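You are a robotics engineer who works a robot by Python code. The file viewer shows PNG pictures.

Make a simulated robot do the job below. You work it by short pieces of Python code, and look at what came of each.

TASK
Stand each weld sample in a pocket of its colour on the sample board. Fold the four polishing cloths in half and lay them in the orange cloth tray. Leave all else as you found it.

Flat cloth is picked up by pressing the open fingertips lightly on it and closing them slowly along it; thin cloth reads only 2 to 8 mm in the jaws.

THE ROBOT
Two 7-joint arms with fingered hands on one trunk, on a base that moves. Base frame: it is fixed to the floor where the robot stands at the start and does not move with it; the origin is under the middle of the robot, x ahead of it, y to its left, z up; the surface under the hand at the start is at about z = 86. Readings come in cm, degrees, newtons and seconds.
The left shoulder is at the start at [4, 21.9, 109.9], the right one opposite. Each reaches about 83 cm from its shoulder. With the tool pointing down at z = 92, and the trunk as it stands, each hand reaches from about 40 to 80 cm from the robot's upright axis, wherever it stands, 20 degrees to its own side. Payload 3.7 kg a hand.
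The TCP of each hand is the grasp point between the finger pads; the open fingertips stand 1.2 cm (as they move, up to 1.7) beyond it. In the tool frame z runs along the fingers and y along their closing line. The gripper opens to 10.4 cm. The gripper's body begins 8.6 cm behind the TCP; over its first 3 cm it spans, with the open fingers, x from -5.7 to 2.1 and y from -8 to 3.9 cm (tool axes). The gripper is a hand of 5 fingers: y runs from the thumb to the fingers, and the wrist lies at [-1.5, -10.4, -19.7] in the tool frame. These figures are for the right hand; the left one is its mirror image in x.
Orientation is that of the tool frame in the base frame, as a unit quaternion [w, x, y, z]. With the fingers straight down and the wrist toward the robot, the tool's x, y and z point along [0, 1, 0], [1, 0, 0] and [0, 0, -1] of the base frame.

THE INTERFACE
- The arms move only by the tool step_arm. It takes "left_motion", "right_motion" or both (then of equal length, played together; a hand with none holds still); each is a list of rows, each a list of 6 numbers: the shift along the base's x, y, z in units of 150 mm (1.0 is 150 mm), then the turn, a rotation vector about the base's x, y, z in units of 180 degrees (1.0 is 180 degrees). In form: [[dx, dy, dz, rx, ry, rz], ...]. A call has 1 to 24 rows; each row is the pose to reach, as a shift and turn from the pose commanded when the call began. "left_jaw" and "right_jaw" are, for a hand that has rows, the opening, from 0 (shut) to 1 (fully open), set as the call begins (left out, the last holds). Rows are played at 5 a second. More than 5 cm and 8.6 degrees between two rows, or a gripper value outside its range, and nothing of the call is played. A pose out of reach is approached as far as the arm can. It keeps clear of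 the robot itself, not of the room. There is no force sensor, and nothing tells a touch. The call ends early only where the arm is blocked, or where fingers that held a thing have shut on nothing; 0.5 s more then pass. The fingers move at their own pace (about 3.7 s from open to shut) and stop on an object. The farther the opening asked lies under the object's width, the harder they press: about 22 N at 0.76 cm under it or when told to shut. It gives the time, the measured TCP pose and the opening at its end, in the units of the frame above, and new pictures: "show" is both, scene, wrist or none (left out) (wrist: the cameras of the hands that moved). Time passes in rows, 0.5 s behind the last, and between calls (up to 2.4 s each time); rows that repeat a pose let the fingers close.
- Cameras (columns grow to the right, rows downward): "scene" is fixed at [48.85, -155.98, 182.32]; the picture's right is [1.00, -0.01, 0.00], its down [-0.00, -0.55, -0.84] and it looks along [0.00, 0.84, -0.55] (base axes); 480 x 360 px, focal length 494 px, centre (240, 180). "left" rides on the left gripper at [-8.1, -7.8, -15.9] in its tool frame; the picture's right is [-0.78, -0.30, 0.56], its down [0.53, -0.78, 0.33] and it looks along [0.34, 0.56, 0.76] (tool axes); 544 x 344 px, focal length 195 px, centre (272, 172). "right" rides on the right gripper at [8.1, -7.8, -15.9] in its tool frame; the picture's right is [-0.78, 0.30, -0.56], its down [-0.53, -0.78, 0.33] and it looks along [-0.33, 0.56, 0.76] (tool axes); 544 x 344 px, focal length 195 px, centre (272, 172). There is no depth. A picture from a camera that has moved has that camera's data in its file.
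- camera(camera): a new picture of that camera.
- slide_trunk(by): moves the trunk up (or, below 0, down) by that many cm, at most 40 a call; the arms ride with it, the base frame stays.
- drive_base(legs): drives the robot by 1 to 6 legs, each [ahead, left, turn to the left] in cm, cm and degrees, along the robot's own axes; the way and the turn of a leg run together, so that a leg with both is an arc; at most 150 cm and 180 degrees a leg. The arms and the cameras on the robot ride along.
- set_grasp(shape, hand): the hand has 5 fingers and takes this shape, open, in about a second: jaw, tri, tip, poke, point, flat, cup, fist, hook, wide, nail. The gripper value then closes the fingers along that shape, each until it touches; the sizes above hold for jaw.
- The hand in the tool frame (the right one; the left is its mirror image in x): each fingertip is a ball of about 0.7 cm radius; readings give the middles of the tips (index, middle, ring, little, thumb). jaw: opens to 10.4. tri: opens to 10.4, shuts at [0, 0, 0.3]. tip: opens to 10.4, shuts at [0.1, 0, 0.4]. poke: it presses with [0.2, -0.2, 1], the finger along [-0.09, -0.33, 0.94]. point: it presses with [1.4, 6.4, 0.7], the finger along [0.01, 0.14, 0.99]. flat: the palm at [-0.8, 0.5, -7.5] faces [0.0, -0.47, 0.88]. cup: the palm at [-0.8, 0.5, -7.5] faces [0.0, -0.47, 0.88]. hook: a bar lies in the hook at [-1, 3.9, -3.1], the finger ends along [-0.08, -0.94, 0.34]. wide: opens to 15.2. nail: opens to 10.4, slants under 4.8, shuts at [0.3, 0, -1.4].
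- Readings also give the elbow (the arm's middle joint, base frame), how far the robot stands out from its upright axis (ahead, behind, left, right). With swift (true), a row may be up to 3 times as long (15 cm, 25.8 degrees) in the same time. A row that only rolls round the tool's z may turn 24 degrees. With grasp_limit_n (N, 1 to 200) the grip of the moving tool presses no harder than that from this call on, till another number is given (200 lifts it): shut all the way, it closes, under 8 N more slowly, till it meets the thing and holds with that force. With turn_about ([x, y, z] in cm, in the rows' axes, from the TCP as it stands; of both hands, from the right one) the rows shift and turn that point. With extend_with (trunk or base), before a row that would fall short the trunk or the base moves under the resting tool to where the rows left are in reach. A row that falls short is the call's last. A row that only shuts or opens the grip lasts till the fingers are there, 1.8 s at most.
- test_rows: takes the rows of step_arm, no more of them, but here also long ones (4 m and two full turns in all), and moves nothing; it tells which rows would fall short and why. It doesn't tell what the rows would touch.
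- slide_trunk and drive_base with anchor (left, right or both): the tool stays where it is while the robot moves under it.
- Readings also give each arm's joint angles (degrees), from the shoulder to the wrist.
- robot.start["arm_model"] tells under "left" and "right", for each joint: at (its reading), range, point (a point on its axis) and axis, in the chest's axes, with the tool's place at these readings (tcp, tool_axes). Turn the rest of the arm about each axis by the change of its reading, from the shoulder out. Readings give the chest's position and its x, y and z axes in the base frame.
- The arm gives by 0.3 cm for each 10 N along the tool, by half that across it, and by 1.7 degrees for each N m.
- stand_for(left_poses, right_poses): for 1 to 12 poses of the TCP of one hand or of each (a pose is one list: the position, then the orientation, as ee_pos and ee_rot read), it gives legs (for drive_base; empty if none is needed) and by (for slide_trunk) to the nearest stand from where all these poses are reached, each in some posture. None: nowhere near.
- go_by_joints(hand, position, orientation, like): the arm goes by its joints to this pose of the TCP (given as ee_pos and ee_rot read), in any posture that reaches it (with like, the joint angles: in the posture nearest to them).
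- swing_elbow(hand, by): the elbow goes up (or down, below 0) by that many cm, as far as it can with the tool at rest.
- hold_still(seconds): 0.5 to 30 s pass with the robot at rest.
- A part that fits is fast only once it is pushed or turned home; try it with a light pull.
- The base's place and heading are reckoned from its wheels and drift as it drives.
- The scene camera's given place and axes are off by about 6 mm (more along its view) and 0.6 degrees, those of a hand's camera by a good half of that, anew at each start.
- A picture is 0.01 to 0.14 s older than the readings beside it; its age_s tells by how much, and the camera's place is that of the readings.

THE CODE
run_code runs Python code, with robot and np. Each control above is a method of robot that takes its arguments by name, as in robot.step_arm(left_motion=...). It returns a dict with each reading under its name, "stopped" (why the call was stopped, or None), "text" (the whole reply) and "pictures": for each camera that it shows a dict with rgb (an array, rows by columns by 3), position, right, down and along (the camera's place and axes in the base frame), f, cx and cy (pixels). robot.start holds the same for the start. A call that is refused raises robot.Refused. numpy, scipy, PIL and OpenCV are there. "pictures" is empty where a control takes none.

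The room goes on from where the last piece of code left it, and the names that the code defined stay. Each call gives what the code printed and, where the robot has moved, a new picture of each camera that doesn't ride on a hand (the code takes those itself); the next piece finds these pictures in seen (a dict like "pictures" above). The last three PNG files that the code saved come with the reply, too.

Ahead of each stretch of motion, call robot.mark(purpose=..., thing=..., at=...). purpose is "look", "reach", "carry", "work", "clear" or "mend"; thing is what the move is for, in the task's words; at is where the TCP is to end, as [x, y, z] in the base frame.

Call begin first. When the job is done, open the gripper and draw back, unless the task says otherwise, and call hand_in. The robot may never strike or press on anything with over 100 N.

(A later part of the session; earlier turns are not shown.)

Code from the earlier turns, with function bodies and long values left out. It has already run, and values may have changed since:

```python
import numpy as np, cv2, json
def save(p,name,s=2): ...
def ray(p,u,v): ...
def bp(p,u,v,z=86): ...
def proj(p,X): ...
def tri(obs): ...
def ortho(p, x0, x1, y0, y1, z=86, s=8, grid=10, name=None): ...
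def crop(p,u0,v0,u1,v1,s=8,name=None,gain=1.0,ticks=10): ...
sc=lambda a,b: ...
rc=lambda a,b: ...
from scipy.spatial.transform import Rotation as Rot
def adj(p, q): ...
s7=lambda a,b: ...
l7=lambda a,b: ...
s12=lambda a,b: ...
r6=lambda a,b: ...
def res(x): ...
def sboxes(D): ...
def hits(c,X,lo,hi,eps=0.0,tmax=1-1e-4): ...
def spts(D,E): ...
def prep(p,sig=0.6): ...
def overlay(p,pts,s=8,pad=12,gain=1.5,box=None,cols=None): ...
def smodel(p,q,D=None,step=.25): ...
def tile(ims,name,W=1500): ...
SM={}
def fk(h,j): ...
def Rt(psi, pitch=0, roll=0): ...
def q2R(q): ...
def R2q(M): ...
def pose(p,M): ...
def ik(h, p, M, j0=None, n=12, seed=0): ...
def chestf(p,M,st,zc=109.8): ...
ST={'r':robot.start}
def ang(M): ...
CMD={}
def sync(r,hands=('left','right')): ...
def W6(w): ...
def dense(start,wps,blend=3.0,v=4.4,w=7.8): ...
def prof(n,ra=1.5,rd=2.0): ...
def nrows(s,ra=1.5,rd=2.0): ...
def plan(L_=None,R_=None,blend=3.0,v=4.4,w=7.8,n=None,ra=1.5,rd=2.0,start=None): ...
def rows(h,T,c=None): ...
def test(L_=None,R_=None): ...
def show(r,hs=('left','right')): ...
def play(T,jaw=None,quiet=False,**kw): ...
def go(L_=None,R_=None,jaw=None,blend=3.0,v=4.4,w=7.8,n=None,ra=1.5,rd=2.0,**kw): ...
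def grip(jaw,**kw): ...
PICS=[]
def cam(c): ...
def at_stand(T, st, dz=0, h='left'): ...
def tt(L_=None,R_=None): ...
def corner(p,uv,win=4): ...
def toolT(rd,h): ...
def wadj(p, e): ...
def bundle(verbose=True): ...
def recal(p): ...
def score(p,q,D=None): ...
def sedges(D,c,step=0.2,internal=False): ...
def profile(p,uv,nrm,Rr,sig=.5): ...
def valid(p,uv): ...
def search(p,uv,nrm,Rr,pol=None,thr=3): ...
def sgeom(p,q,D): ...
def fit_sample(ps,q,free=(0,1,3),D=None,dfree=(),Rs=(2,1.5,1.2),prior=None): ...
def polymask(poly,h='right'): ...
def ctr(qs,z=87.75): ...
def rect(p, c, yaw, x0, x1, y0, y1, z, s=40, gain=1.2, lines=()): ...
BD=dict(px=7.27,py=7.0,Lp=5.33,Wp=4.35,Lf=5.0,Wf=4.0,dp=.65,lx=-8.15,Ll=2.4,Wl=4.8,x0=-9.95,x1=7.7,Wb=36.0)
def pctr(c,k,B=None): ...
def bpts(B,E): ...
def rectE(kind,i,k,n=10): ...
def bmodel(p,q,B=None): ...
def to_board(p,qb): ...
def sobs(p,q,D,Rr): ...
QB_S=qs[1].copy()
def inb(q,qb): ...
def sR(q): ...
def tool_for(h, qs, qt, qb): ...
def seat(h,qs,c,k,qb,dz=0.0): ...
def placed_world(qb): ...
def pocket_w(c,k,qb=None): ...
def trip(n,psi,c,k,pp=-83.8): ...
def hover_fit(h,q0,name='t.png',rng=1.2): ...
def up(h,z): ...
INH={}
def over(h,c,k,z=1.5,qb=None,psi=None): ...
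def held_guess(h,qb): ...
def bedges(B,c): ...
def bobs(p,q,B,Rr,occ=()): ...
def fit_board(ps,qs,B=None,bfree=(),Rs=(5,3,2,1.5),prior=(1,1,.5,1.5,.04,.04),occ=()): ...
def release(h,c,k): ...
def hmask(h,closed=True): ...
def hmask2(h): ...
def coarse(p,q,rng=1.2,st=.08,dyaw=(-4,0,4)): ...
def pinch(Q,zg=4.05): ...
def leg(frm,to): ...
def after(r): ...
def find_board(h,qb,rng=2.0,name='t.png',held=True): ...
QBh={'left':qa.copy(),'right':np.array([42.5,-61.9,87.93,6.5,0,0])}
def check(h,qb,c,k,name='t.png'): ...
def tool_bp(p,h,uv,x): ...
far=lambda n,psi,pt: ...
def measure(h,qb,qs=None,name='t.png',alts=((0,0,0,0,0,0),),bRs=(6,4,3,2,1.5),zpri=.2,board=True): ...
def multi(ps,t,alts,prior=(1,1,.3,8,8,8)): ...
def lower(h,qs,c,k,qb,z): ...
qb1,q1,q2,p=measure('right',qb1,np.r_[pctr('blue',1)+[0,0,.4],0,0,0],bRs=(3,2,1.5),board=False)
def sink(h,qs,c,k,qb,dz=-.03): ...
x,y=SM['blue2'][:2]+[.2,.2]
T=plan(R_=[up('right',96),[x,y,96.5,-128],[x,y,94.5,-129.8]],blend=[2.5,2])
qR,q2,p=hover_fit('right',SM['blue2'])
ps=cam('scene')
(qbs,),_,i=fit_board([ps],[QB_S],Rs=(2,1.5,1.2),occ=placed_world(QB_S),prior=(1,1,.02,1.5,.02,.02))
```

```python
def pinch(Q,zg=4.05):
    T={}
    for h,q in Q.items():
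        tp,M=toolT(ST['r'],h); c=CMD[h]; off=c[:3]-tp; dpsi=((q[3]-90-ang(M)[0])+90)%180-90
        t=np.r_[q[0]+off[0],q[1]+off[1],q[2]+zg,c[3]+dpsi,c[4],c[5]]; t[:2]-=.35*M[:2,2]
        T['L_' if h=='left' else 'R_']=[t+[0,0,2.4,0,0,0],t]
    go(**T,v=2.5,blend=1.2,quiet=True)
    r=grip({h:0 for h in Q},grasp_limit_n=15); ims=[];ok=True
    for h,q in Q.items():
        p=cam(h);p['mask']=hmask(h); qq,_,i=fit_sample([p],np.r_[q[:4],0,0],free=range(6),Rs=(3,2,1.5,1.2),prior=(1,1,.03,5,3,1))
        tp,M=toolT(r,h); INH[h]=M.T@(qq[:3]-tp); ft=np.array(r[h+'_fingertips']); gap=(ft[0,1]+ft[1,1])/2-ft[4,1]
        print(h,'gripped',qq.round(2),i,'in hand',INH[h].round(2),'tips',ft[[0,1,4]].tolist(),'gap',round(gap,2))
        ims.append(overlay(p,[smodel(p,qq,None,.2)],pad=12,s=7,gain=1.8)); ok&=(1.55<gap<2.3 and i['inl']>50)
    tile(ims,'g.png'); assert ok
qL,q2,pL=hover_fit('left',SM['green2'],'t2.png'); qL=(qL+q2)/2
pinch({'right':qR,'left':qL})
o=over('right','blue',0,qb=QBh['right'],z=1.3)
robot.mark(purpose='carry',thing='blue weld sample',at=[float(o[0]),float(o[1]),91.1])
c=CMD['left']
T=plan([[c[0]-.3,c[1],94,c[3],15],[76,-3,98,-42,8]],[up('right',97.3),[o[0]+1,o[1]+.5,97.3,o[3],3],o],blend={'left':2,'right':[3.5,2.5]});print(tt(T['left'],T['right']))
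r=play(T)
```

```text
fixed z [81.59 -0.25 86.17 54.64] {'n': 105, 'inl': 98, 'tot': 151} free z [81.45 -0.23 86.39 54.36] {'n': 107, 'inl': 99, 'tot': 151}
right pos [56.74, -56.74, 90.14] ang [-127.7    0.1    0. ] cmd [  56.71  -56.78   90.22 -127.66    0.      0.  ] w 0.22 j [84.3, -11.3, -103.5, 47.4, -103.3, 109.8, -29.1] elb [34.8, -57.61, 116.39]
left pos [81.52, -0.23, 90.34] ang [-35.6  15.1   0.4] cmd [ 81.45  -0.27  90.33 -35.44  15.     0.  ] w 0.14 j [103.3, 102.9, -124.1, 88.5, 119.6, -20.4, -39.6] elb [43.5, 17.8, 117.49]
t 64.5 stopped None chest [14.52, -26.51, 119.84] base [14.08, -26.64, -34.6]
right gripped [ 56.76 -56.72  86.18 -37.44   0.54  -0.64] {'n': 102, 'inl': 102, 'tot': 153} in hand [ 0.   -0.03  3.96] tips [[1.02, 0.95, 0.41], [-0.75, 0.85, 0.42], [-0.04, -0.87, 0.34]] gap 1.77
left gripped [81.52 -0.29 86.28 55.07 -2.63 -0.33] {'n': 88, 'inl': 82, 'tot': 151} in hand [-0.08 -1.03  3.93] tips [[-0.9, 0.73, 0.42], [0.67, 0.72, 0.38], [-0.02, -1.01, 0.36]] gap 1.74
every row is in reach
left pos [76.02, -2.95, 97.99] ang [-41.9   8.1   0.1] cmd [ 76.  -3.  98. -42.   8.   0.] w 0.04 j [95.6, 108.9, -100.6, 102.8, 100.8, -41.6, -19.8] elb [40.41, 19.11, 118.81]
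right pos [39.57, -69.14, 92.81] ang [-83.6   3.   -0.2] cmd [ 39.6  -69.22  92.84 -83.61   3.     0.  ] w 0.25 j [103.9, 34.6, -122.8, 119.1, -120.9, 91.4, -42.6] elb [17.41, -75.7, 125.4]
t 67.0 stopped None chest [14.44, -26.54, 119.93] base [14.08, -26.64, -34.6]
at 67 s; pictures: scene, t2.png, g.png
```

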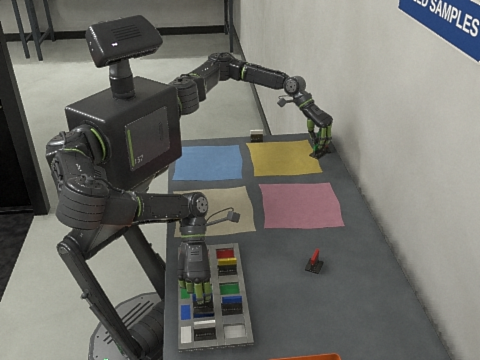

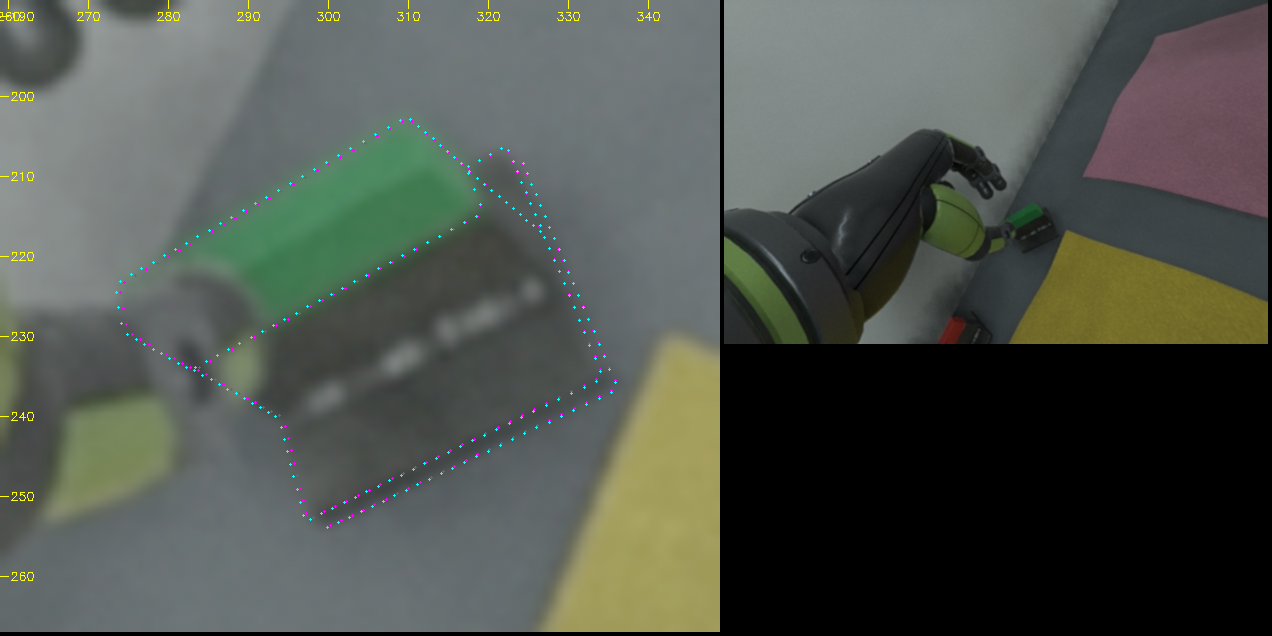

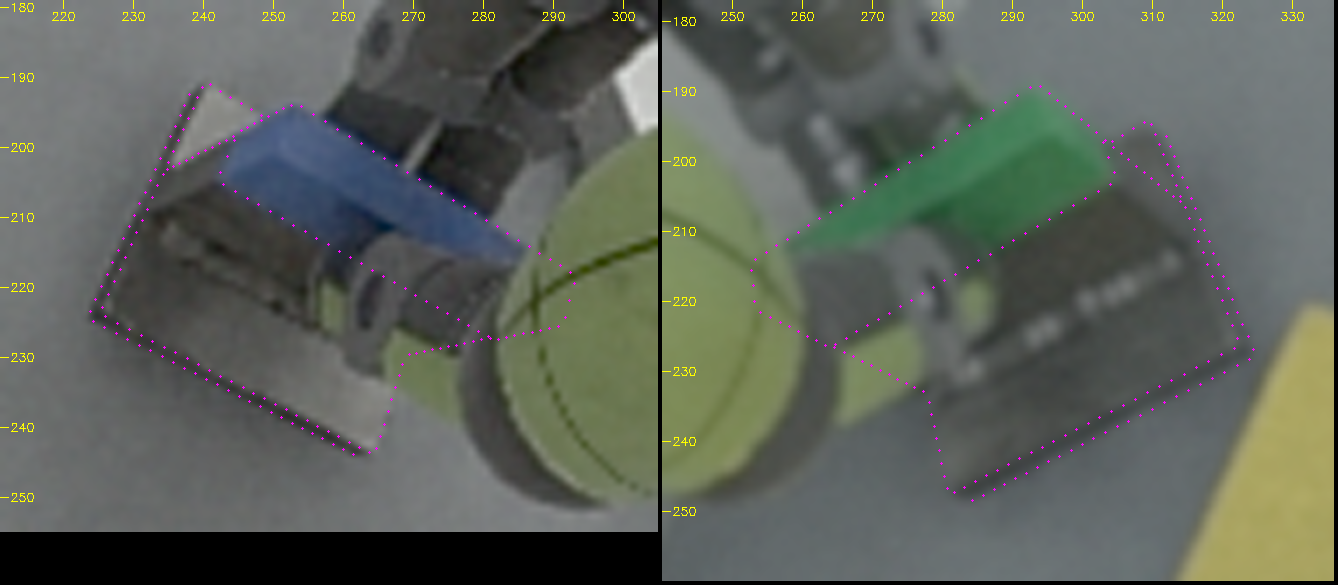

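```python
qb1,q1,q2,p=measure('right',QBh['right']);print(pctr('blue',0))
pl=cam('left');crop(pl,235,170,345,265,6,'c1.png',1.8);print(ST['r']['left_fingertips'])
```

```text
guess [-3.66 -6.85  1.1  -0.2   0.07  0.21]
board [ 42.41 -61.89  87.75   6.63  -0.07  -0.21] {'n': 209, 'inl': 181, 'tot': 688, 'rms': 0.24}
hand cam
   92 [-3.59 -7.02  1.12 -0.72 -0.83 -1.25]
   91 [-3.59 -7.02  1.12 -0.69 -0.83 -1.24]
   90 [-3.06 -7.06  1.03  2.56 -0.84 -8.86]
both
   214 [-3.61 -7.02  1.11 -1.13 -0.87 -0.49]
   214 [-3.61 -7.02  1.11 -1.06 -0.88 -0.51]
   213 [-3.61 -7.02  1.11 -1.13 -0.87 -0.48]
[-3.60690776 -7.          0.        ]
[[-1.04, 0.64, 0.4], [0.67, 0.72, 0.38], [2.49, -0.44, -6.56], [3.67, -0.54, -7.12], [-0.1, -1.12, 0.32]]
at 67 s; pictures: t.png, c1.png
```

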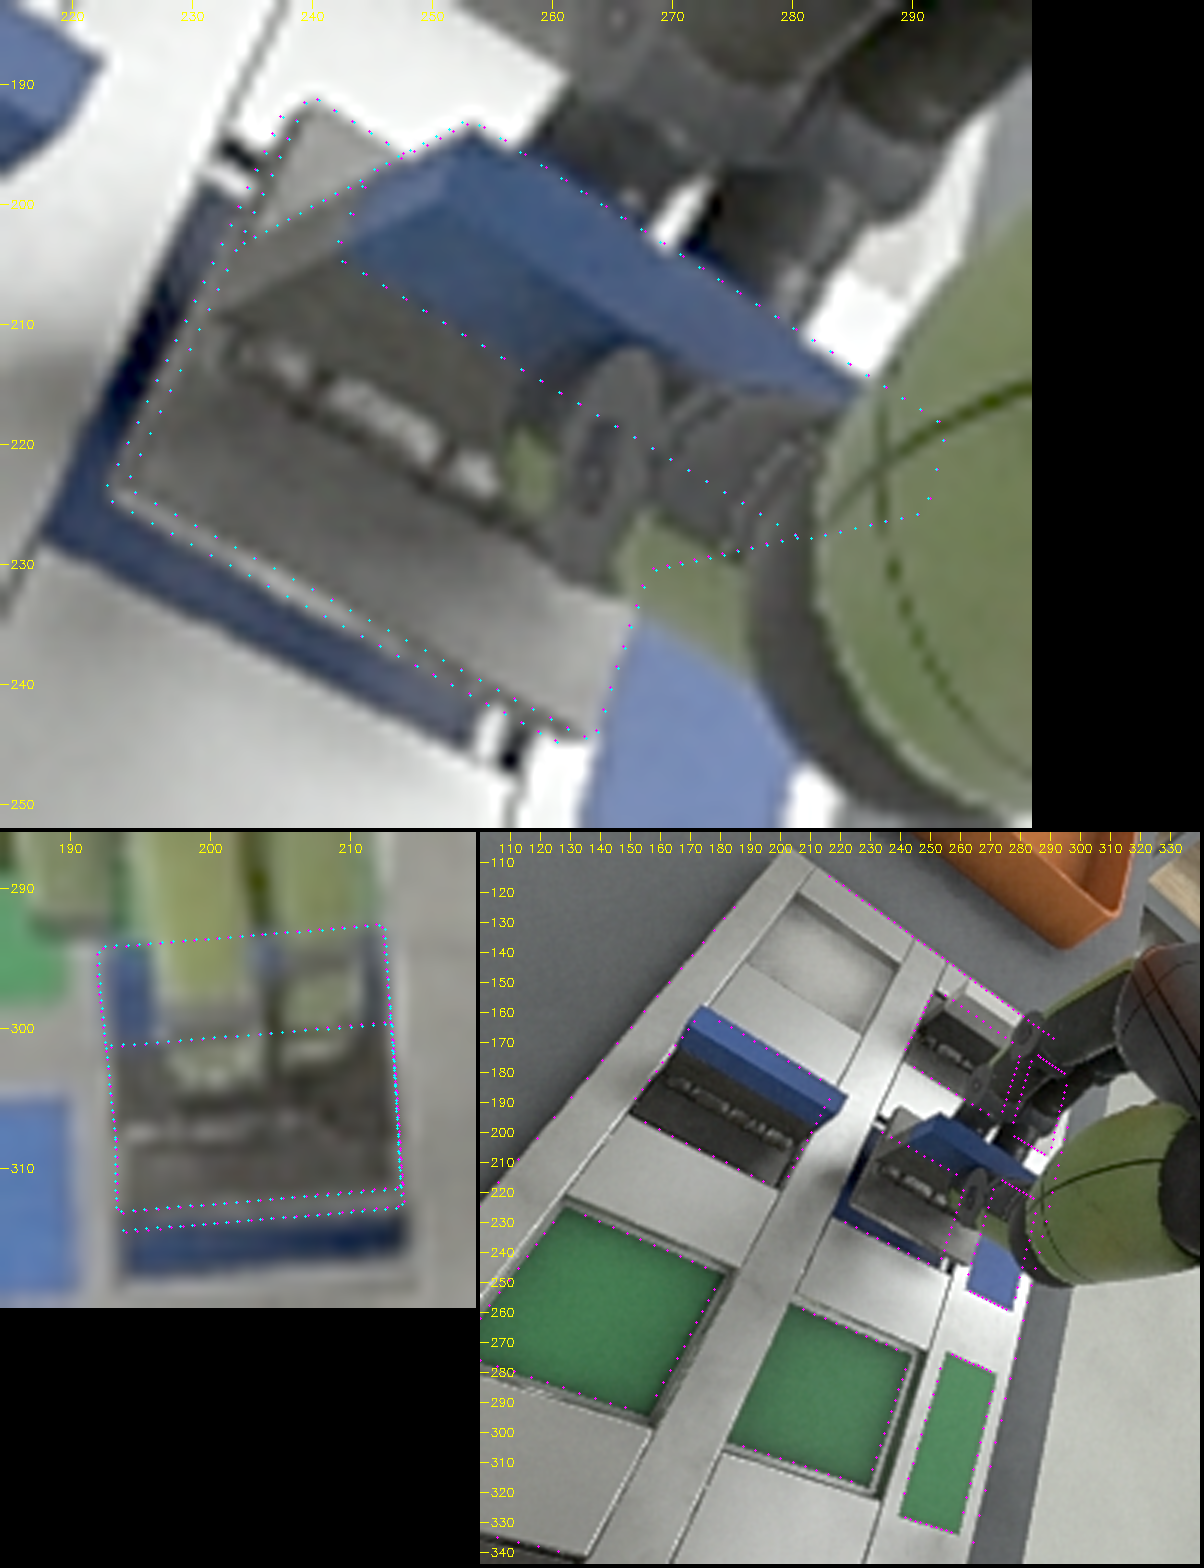

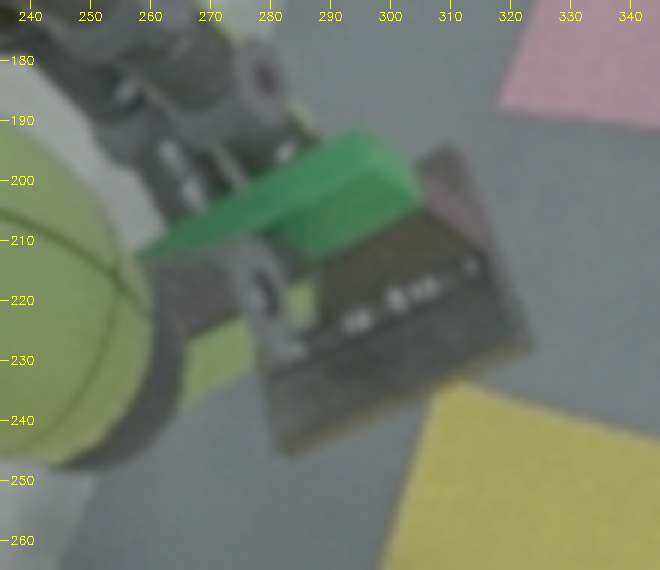

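```python
r=sink('right',[-3.6,-7.02,1.11,-.95,-.85,-.7],'blue',0,qb1)
check('right',qb1,'blue',0);
```

```text
right pos [39.67, -69.21, 90.95] ang [-82.5   2.5  -0.2] cmd [ 39.63 -69.23  90.9  -82.64   2.57  -0.35] w 0.29 j [101.6, 34.4, -123.8, 118.0, -123.4, 89.5, -42.5] elb [17.69, -75.69, 124.38]
t 68.6 stopped None chest [14.42, -26.55, 119.93] base [14.08, -26.64, -34.6]
seated at [-3.68 -7.09 -0.84 -0.76 -0.01  0.57] pocket [-3.61 -7.   -0.8 ] {'n': 99, 'inl': 89, 'tot': 152}
at 69 s; pictures: scene, t.png
```

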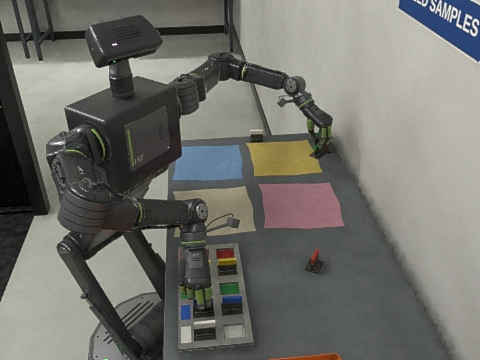

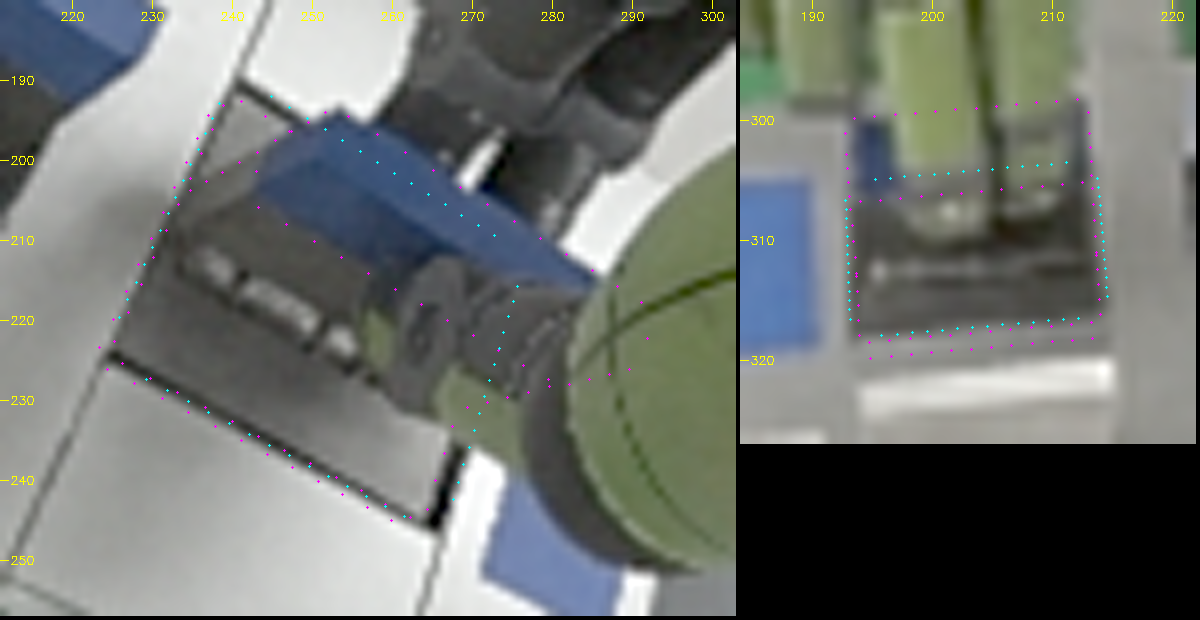

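```python
QBh['right']=qb1.copy()
release('right','blue',0)
x,y=SM['red2'][:2]+[.4,.35]
T=plan(R_=[up('right',96.3),[x,y,96.5,-26],[x,y,94.5,-24]],blend=[2.5,2]);print(tt(R_=T['right']))
robot.mark(purpose='reach',thing='red weld sample',at=[float(x),float(y),90.2])
r=play(T,{'right':.32})
qR,q2,p=hover_fit('right',SM['red2'])
```

```text
every row is in reach
right pos [69.37, -51.54, 94.51] ang [-24.1   0.1  -0.1] cmd [ 69.35 -51.6   94.5  -24.     0.     0.  ] w 3.31 j [92.1, -3.5, -105.2, 63.0, -116.2, 58.9, -111.6] elb [33.2, -61.61, 120.5]
t 72.9 stopped None chest [14.53, -26.44, 119.79] base [14.08, -26.64, -34.6]
fixed z [ 69.31 -51.31  86.17  66.13] {'n': 121, 'inl': 112, 'tot': 172} free z [ 69.26 -51.23  86.39  66.04] {'n': 123, 'inl': 115, 'tot': 172}
at 73 s; pictures: scene, t.png
```

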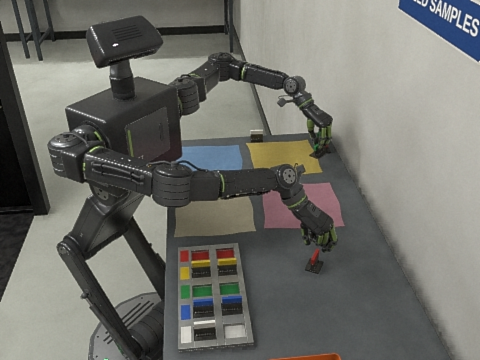

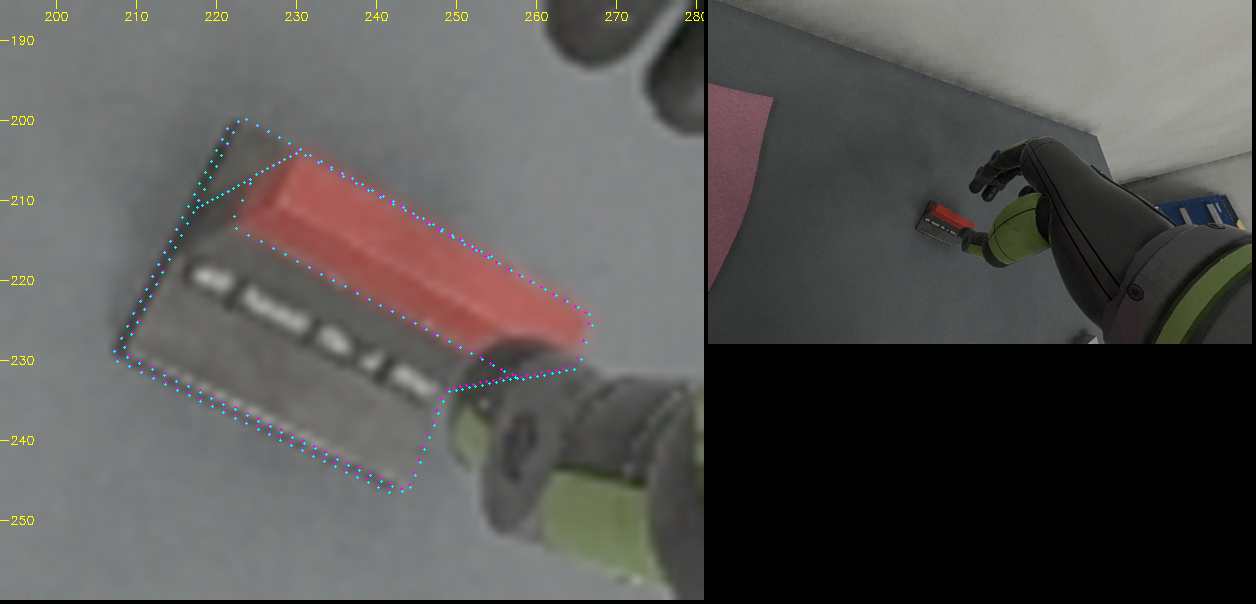

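```python
pinch({'right':(qR+q2)/2})
o=over('right','red',0,qb=QBh['right'],z=1.3)
T=plan(R_=[up('right',96.5),[o[0]+1,o[1]+.3,96.8,o[3],3],o],blend=[3.5,2.5]);s=tt(R_=T['right']);print(s);assert 'every' in s
robot.mark(purpose='carry',thing='red weld sample',at=[float(o[0]),float(o[1]),91.1])
r=play(T)
```

```text
right pos [69.28, -51.34, 90.28] ang [-24.1   0.2   0. ] cmd [ 69.26 -51.33  90.33 -23.83   0.     0.  ] w 0.18 j [81.4, -3.3, -96.4, 60.8, -128.7, 61.5, -113.9] elb [32.79, -61.5, 115.0]
t 76.0 stopped None chest [14.58, -26.45, 119.89] base [14.08, -26.64, -34.6]
right gripped [ 69.25 -51.25  86.28  66.48   0.86  -0.83] {'n': 90, 'inl': 90, 'tot': 153} in hand [ 0.06 -0.08  4.  ] tips [[0.93, 0.83, 0.38], [-0.93, 0.78, 0.43], [-0.02, -0.9, 0.39]] gap 1.7
every row is in reach
right pos [37.09, -48.44, 92.93] ang [-83.7   3.2   0.1] cmd [ 37.15 -48.47  92.93 -83.67   3.     0.  ] w 0.18 j [104.0, -0.7, -116.4, 125.5, -98.3, 100.3, -6.1] elb [31.71, -62.69, 126.72]
t 78.9 stopped None chest [14.5, -26.43, 119.84] base [14.08, -26.64, -34.6]
at 79 s; pictures: scene, g.png
```

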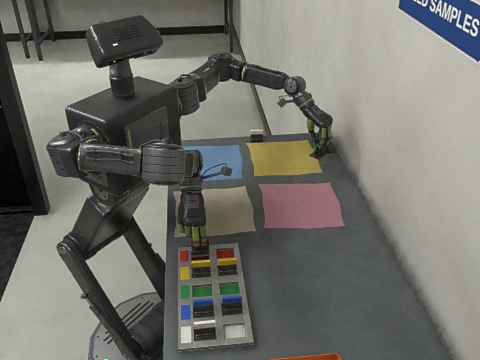

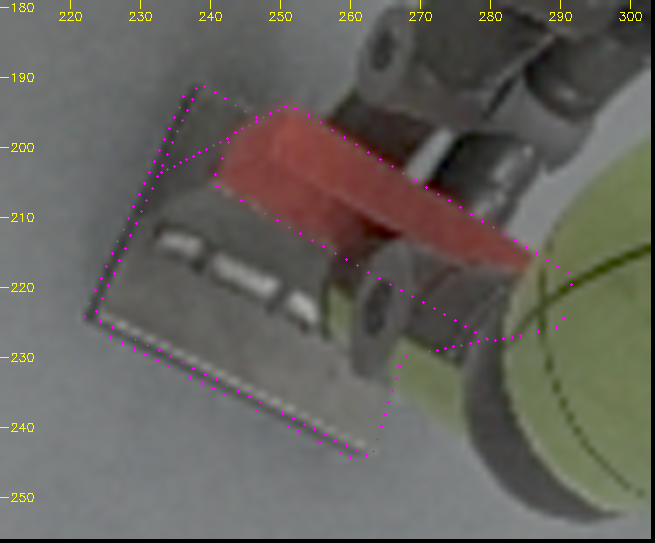

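```python
qb1,q1,q2,p=measure('right',QBh['right']);print(pctr('red',0))
```

```text
guess [-3.5  14.03  1.22 -0.49  0.1   0.21]
board [ 42.29 -61.9   87.74   6.8   -0.1   -0.2 ] {'n': 319, 'inl': 317, 'tot': 655, 'rms': 0.16}
hand cam
   93 [-3.48 14.02  1.22  0.59  0.61  0.17]
   93 [-3.48 14.02  1.22  0.59  0.61  0.16]
   91 [-3.48 14.02  1.22  0.59  0.61  0.18]
both
   209 [-3.53 14.    1.15 -0.1   0.71  0.9 ]
   209 [-3.53 14.    1.15 -0.13  0.72  0.94]
   208 [-3.54 14.    1.15 -0.15  0.72  0.95]
[-3.60690776 14.          0.        ]
at 79 s; pictures: t.png
```

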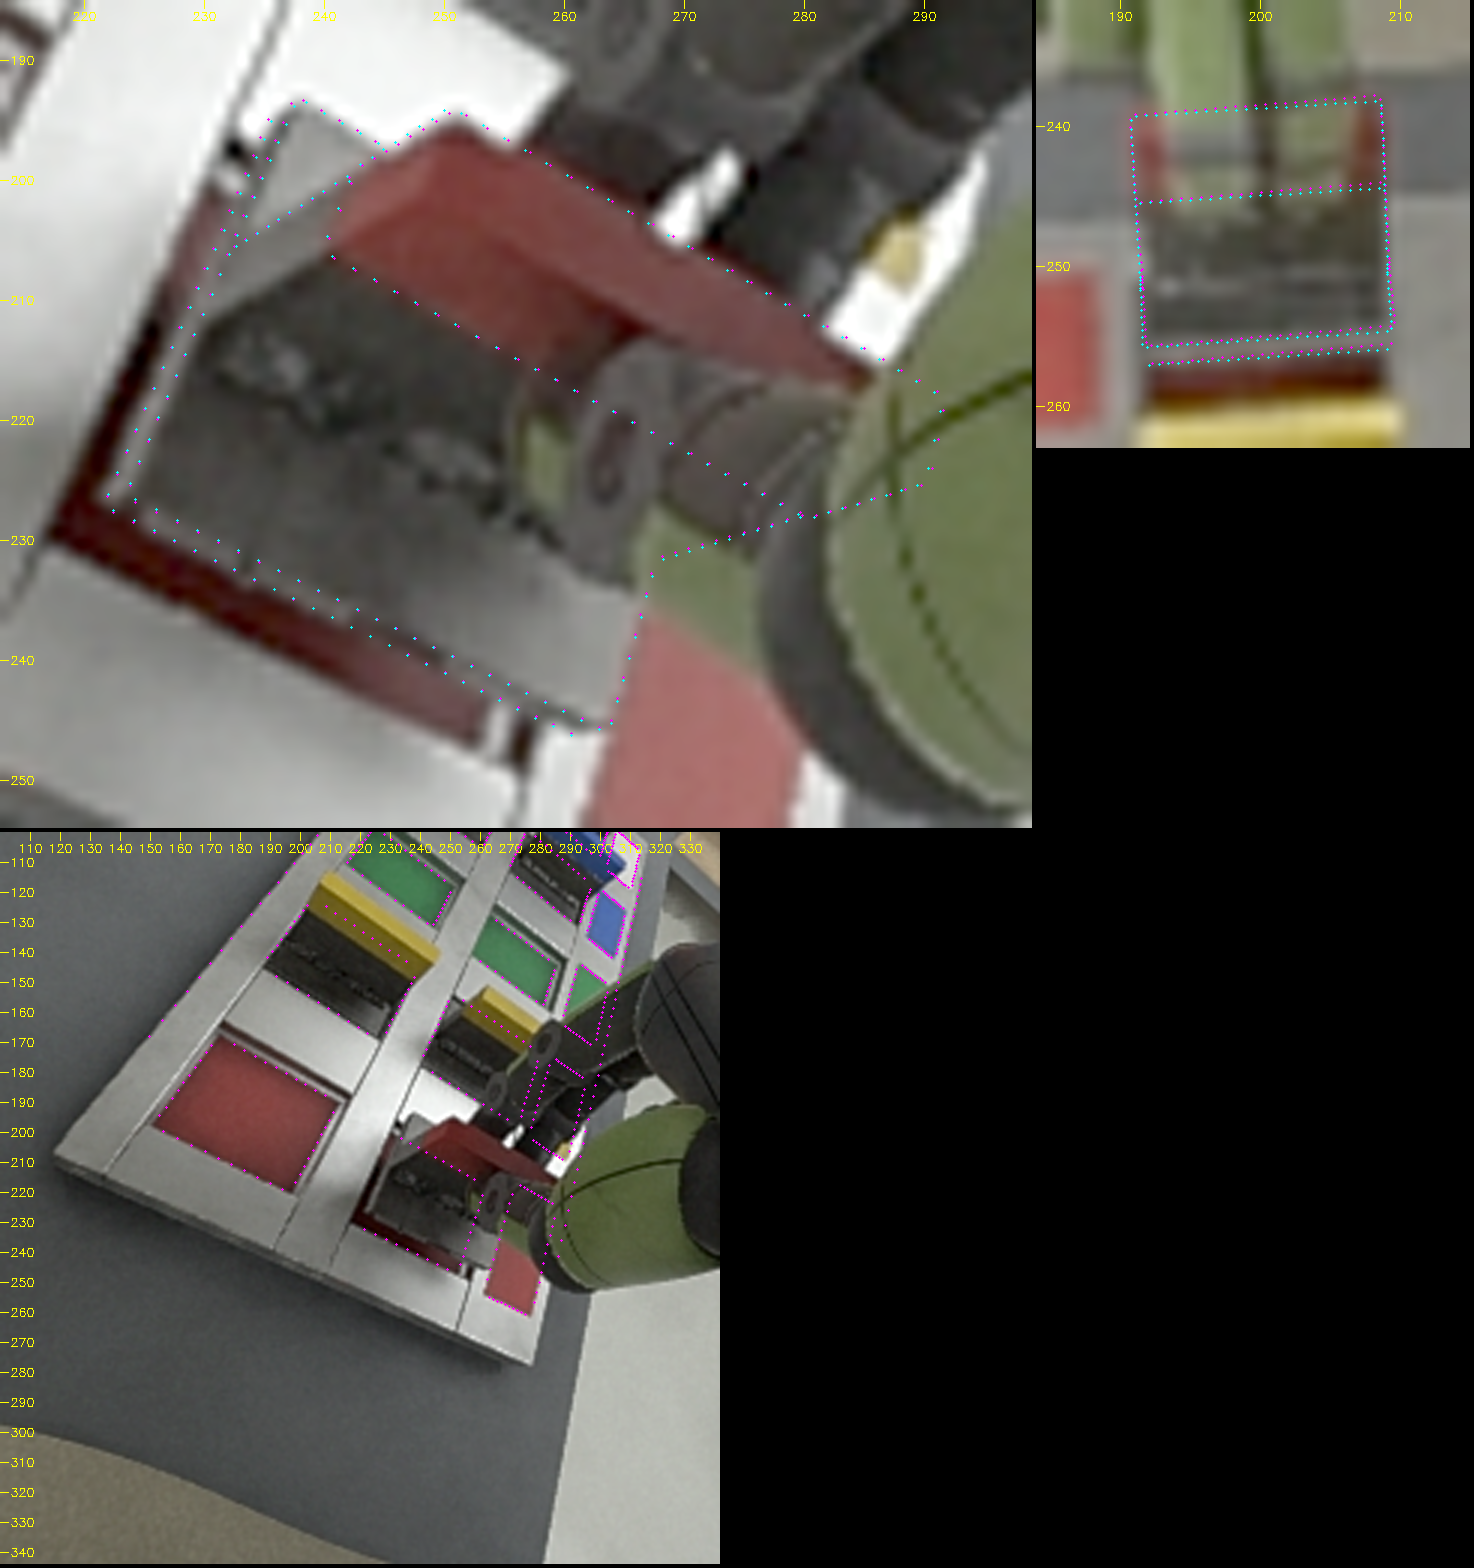

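```python
r=sink('right',[-3.5,14.01,1.19,.25,.65,.5],'red',0,qb1)
check('right',qb1,'red',0);
```

```text
right pos [37.03, -48.48, 90.96] ang [-83.8   3.2   0.4] cmd [ 37.03 -48.48  90.91 -83.93   3.32   0.25] w 0.22 j [100.0, -0.9, -118.2, 124.6, -102.3, 101.0, -4.8] elb [32.1, -62.9, 124.6]
t 80.3 stopped None chest [14.46, -26.43, 119.96] base [14.08, -26.64, -34.6]
seated at [-3.53 13.93 -0.79  0.41 -0.18 -1.05] pocket [-3.61 14.   -0.8 ] {'n': 104, 'inl': 86, 'tot': 153}
at 80 s; pictures: scene, t.png
```

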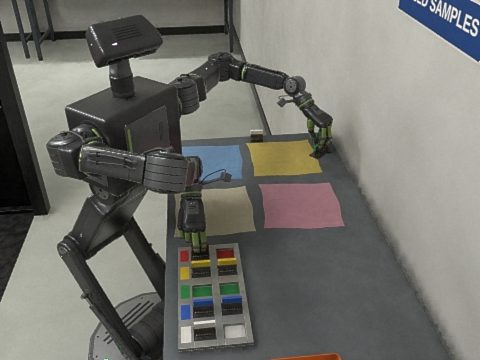

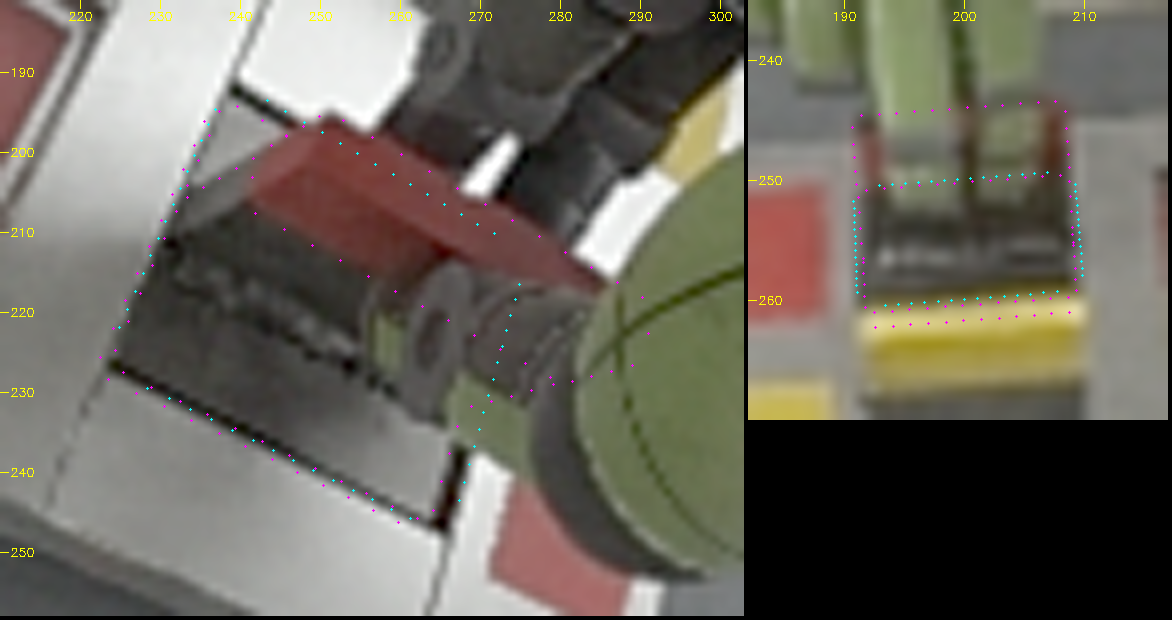

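```python
QBh['right']=qb1.copy()
release('right','red',0)
def inhand(h,guess):
    p=cam(h);p['mask']=hmask(h); tp,M=toolT(ST['r'],h); a=ang(M); 
    q=multi([p],np.r_[tp+M@guess,a[0]+90,0,0],[[0,0,0,0,rx,0] for rx in(-6,0,6)],(1,1,.1,5,8,5))
    INH[h]=M.T@(q[:3]-tp); INR[h]=M.T@sR(q); print('in hand',INH[h].round(2)); return q,p
INR={}
q,p=inhand('left',INH['left'])
def over2(h,c,k,qb,z=1.3):
    Ms=sR(np.r_[0,0,0,qb[3],0,0]); M=Ms@INR[h].T; t=pocket_w(c,k,qb)+[0,0,z]-M@INH[h]; return np.r_[t,ang(M)]
o=over2('left','green',1,QBh['left']);print(o.round(2))
TL=[[o[0]+2,o[1]+4,97.8,o[3],o[4],o[5]],o]; TR=[up('right',97),[28,-80,100,-65],[26,-88,101,-55]]
T=plan(TL,TR,blend={'left':3,'right':[2.5,6]});s=tt(T['left'],T['right']);print(len(T['left']),s)
tile([overlay(p,[smodel(p,q,None,.2)],pad=12,s=7,gain=1.8)],'g.png')
```

```text
90 [75.82 -2.77 93.82 47.64  1.37  0.16]
   89 [75.82 -2.77 93.82 47.68  1.37  0.14]
   53 [75.81 -2.82 94.01 45.77 -9.66  0.35]
in hand [-0.01 -0.87  4.09]
[ 45.28 -61.88  93.28 -83.16   9.48   0.3 ]
18 every row is in reach
at 82 s; pictures: scene, g.png
```

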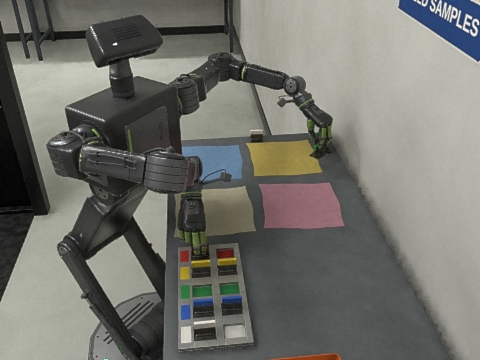

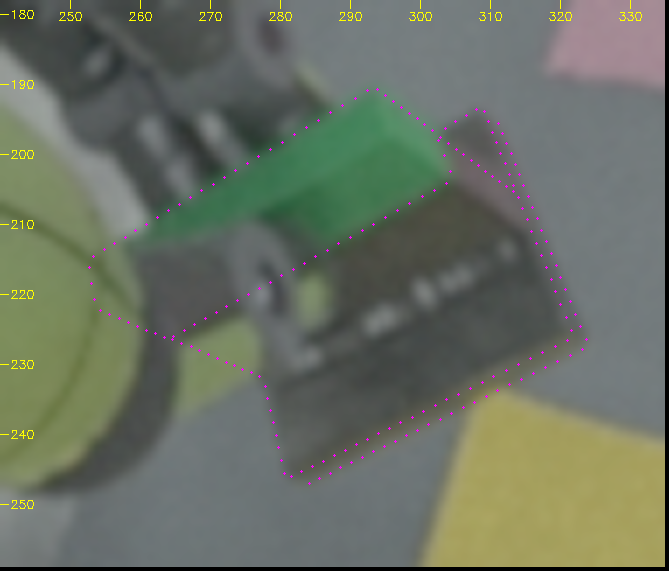

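```python
def held_guess(h,qb):
    tp,M=toolT(ST['r'],h); Ms=M@INR[h]; e=Rot.from_matrix(Ms).as_euler('ZYX',degrees=True); return inb(np.r_[tp+M@INH[h],e[0],e[2],e[1]],qb)
robot.mark(purpose='carry',thing='green weld sample',at=[float(o[0]),float(o[1]),91.1])
r=play(T)
```

```text
left pos [45.35, -61.83, 93.3] ang [-83.3   9.4   0.3] cmd [ 45.28 -61.88  93.28 -83.16   9.48   0.3 ] w 0.04 j [83.7, 16.1, -99.5, 103.3, 42.8, -48.6, 57.4] elb [59.18, -22.71, 116.31]
right pos [26.06, -87.9, 100.98] ang [-55.2   0.3   0.3] cmd [ 26. -88. 101. -55.   0.   0.] w 3.06 j [117.9, 87.5, -117.2, 116.3, -118.6, 66.6, -124.4] elb [-10.31, -74.8, 120.72]
t 86.5 stopped None chest [14.23, -26.97, 120.0] base [14.08, -26.64, -34.6]
at 87 s; pictures: scene
```

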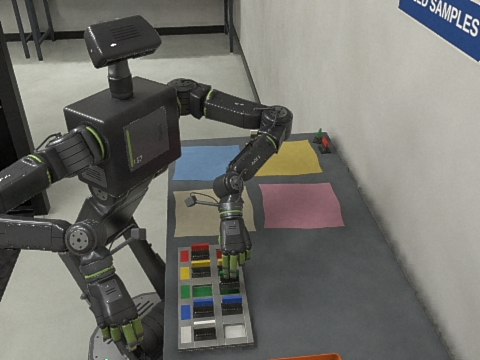

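```python
qb1,q1,q2,p=measure('left',QBh['left']);print(pctr('green',1))
```

```text
guess [ 3.7   0.02  1.41 -0.24  0.39  0.15]
board [ 41.67 -62.08  87.71   6.41  -0.35  -0.11] {'n': 323, 'inl': 244, 'tot': 699, 'rms': 0.34}
hand cam
   88 [3.67 0.22 1.47 0.8  2.19 0.05]
   87 [3.67 0.22 1.47 0.74 2.2  0.05]
   87 [3.67 0.22 1.46 0.79 2.2  0.05]
both
   199 [ 3.68  0.19  1.41  0.48  2.54 -0.03]
   199 [ 3.68  0.19  1.41  0.47  2.53 -0.03]
   198 [ 3.68  0.19  1.41  0.48  2.5  -0.04]
[3.60690776 0.         0.        ]
at 87 s; pictures: t.png
```

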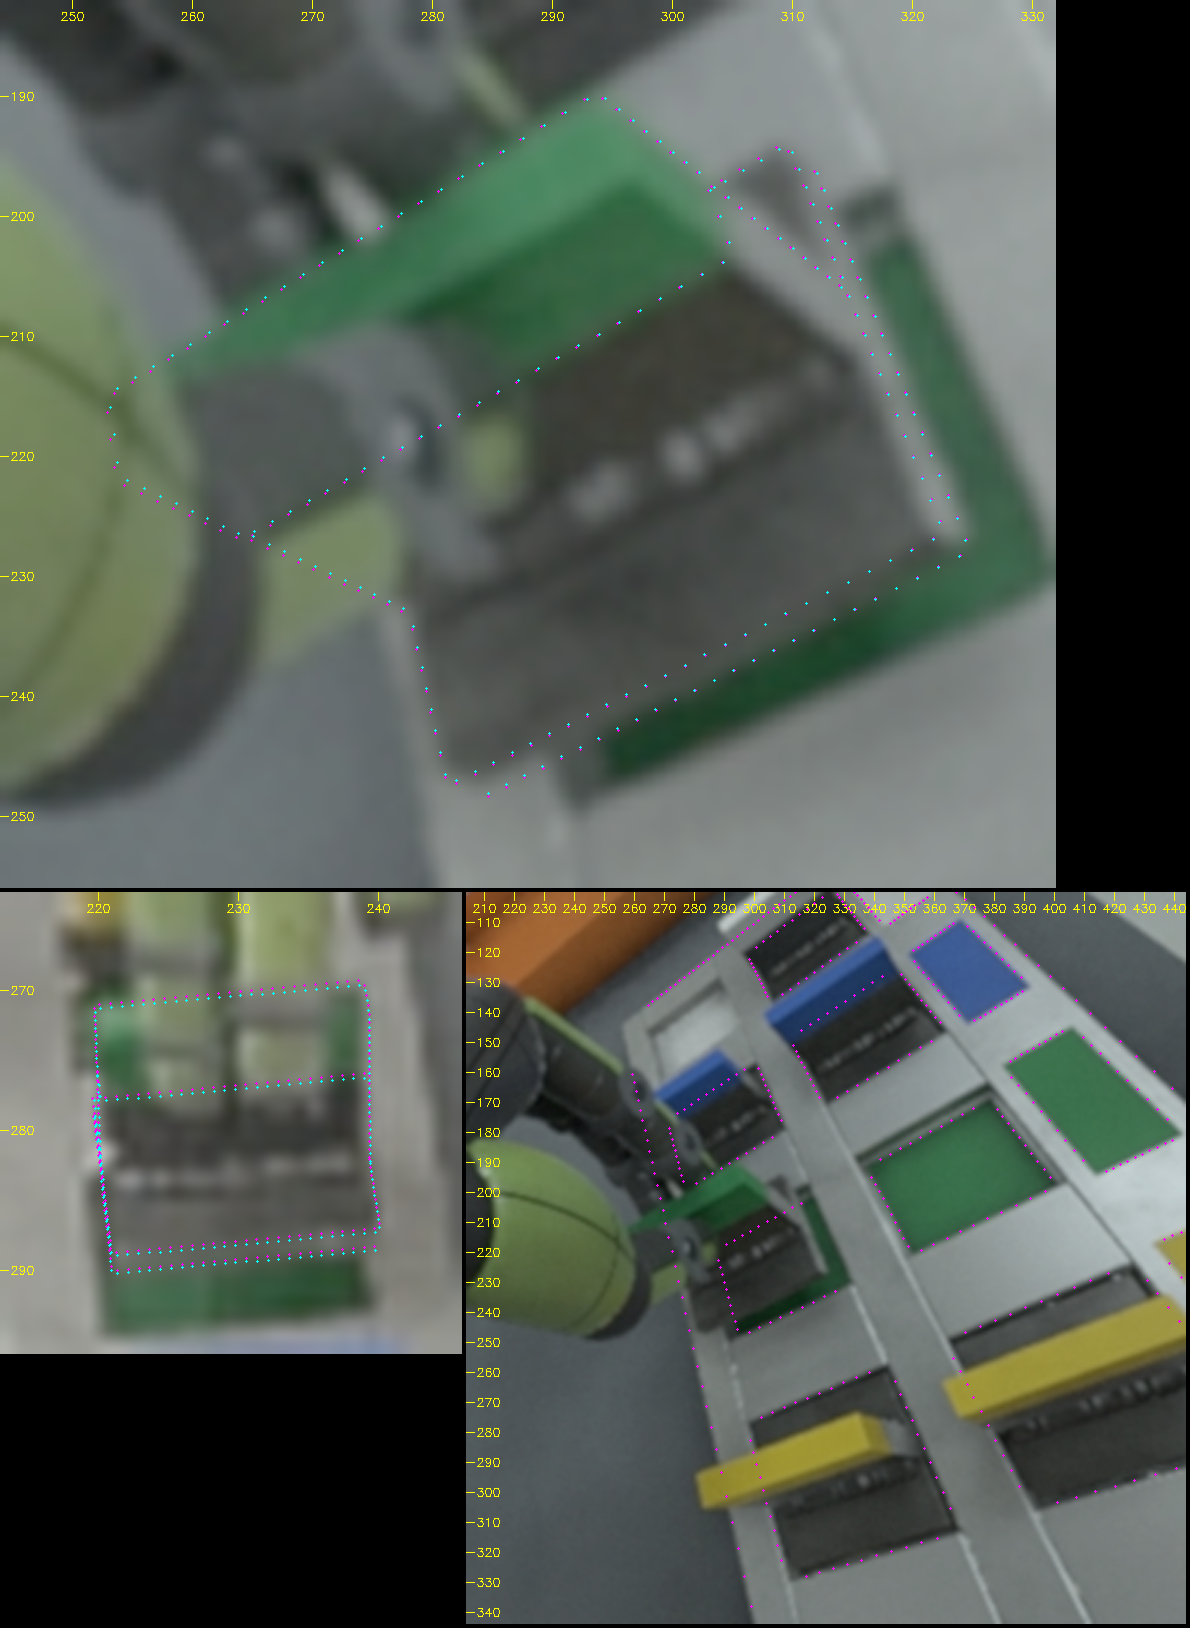

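```python
p['mask']=hmask2('left');g=q2;occ=placed_world(qb1)+[np.r_[sR(qb1)@g[:3]+qb1[:3],qb1[3],0,0]]
(qf,),_,ib=fit_board([p],[qb1],occ=occ,Rs=(2,1.5,1.5),prior=(1,1,.5,1.5,1,1));print(qf.round(2),ib)
p['mask']=hmask('left');qq,_,i=fit_sample([to_board(p,qf)],q2,free=range(6),Rs=(2,1.5,1.2),prior=(1,1,.2,5,5,5));print(qq.round(2),i)
qb1=qf; qs_=(qq+q2)/2
r=lower('left',qs_,'green',1,qb1,.45)
qb1,q1,q2,p=measure('left',qb1,np.r_[pctr('green',1)+[0,0,.45],0,0,0],bRs=(3,2,1.5),board=False)
```

```text
[ 41.66 -62.08  87.7    6.44  -0.52  -0.35] {'n': 322, 'inl': 238, 'tot': 699, 'rms': 0.32}
[3.68 0.21 1.46 0.74 2.37 0.27] {'n': 101, 'inl': 87, 'tot': 151}
left pos [45.15, -61.88, 92.34] ang [-83.8  12.    0.4] cmd [ 45.2  -61.93  92.31 -83.81  11.93   0.44] w 0.0 j [80.9, 16.9, -99.5, 104.1, 36.9, -47.2, 59.3] elb [59.21, -22.09, 114.8]
t 87.6 stopped None chest [14.22, -26.98, 120.0] base [14.08, -26.64, -34.6]
board [ 41.63 -62.08  87.73   6.46  -0.53  -0.34] {'n': 326, 'inl': 234, 'tot': 699, 'rms': 0.32}
hand cam
   83 [ 3.67 -0.28  0.09  1.31  0.67 -0.93]
   75 [ 2.95  0.77  1.35 -0.61  0.97  1.79]
   73 [ 2.95  0.25  1.49 -0.19 -7.21  2.37]
both
   164 [ 3.56 -0.25  0.19  2.18  0.1  -2.78]
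   161 [ 3.58 -0.29  0.2   1.26 -0.36 -2.64]
   161 [ 3.58 -0.27  0.2   1.64 -0.14 -2.71]
at 88 s; pictures: scene, t.png
```

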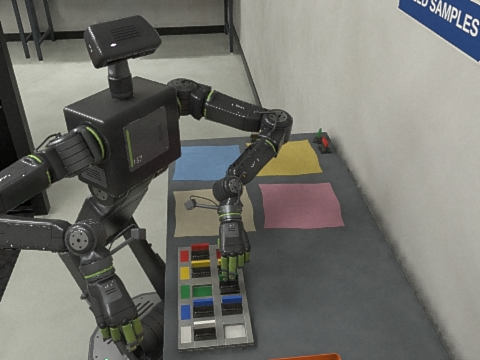

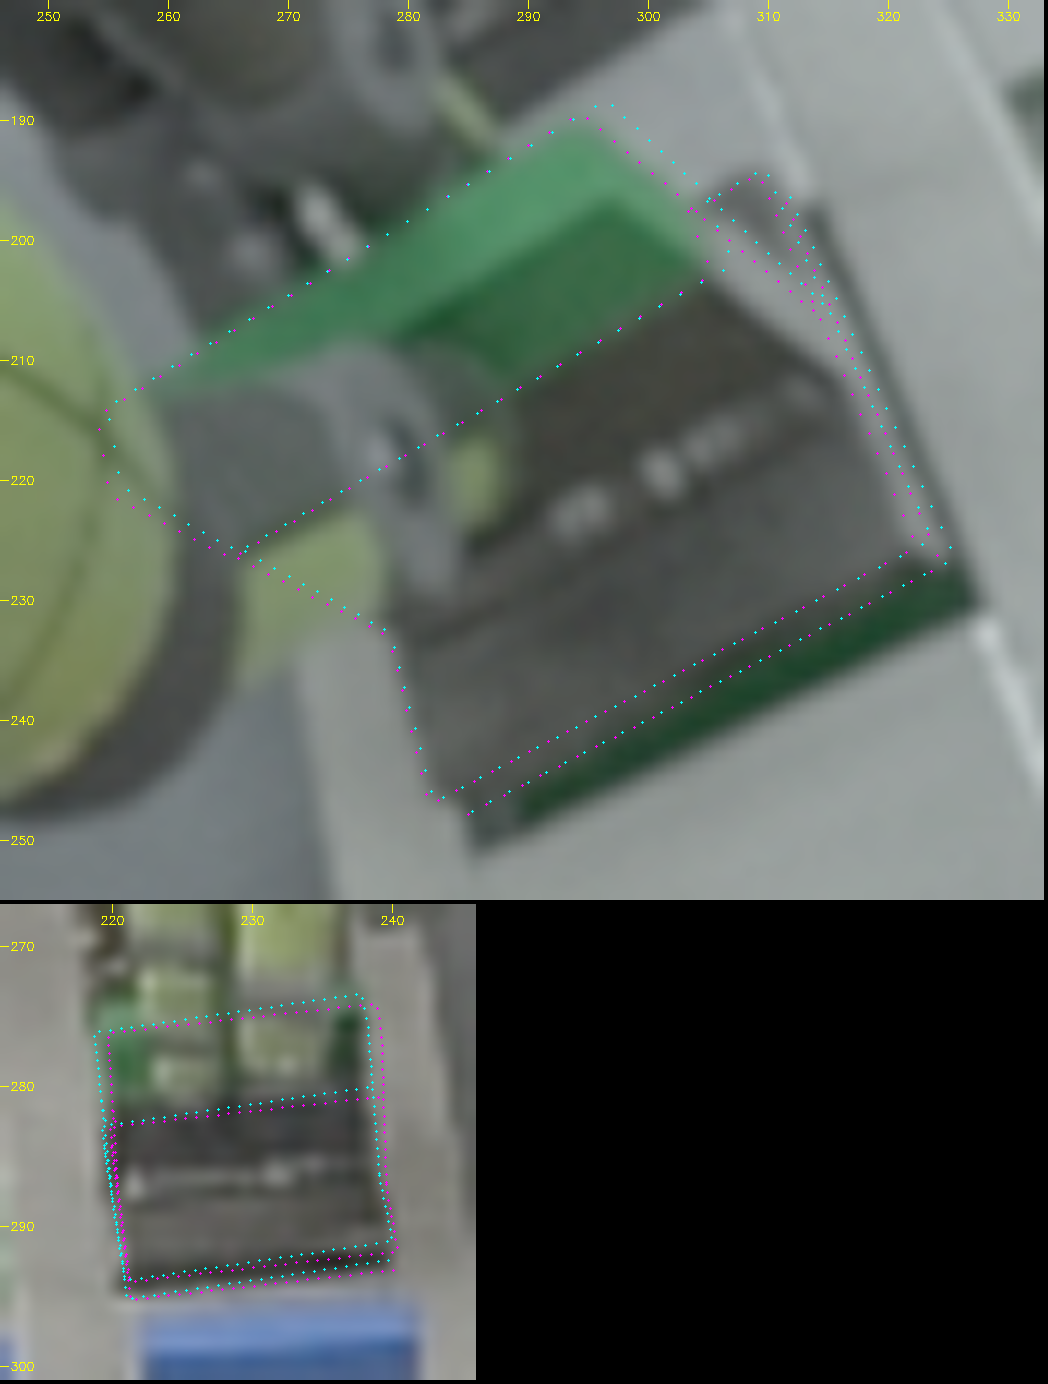

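```python
def camM(p): return np.stack([p['right'],p['down'],p['along']],1)
def carry(q,pb0,pb1):
    A=camM(pb1)@camM(pb0).T; e=Rot.from_matrix(A@sR(q)).as_euler('ZYX',degrees=True); return np.r_[pb1['position']+A@(q[:3]-pb0['position']),e[0],e[2],e[1]]
p_prev=[x for x in PICS if x['name']=='left' and abs(x['rd']['time']-86.5)<.3][-1]
pb=to_board(p,qb1); qc=carry(qs_,to_board(p_prev,qf),pb); print(qc.round(2))
qq,_,i=fit_sample([pb],qc,free=(0,1,3),Rs=(1.2,1.0));print(qq.round(2),i)
sb=to_board(PICS[-1],QB_S);rim=bpts(BD,rectE(0,2,1,14))
tile([overlay(pb,[smodel(pb,qc,None,.2),rim],pad=8,s=12,gain=1.8),overlay(sb,[smodel(sb,qc,None,.2),rim],pad=6,s=14,gain=1.8)],'t.png')
```

```text
[ 3.5  -0.06  0.46  0.06 -0.14 -0.  ]
[ 3.52 -0.11  0.46  1.11 -0.14 -0.  ] {'n': 93, 'inl': 74, 'tot': 151}
at 88 s; pictures: t.png
```

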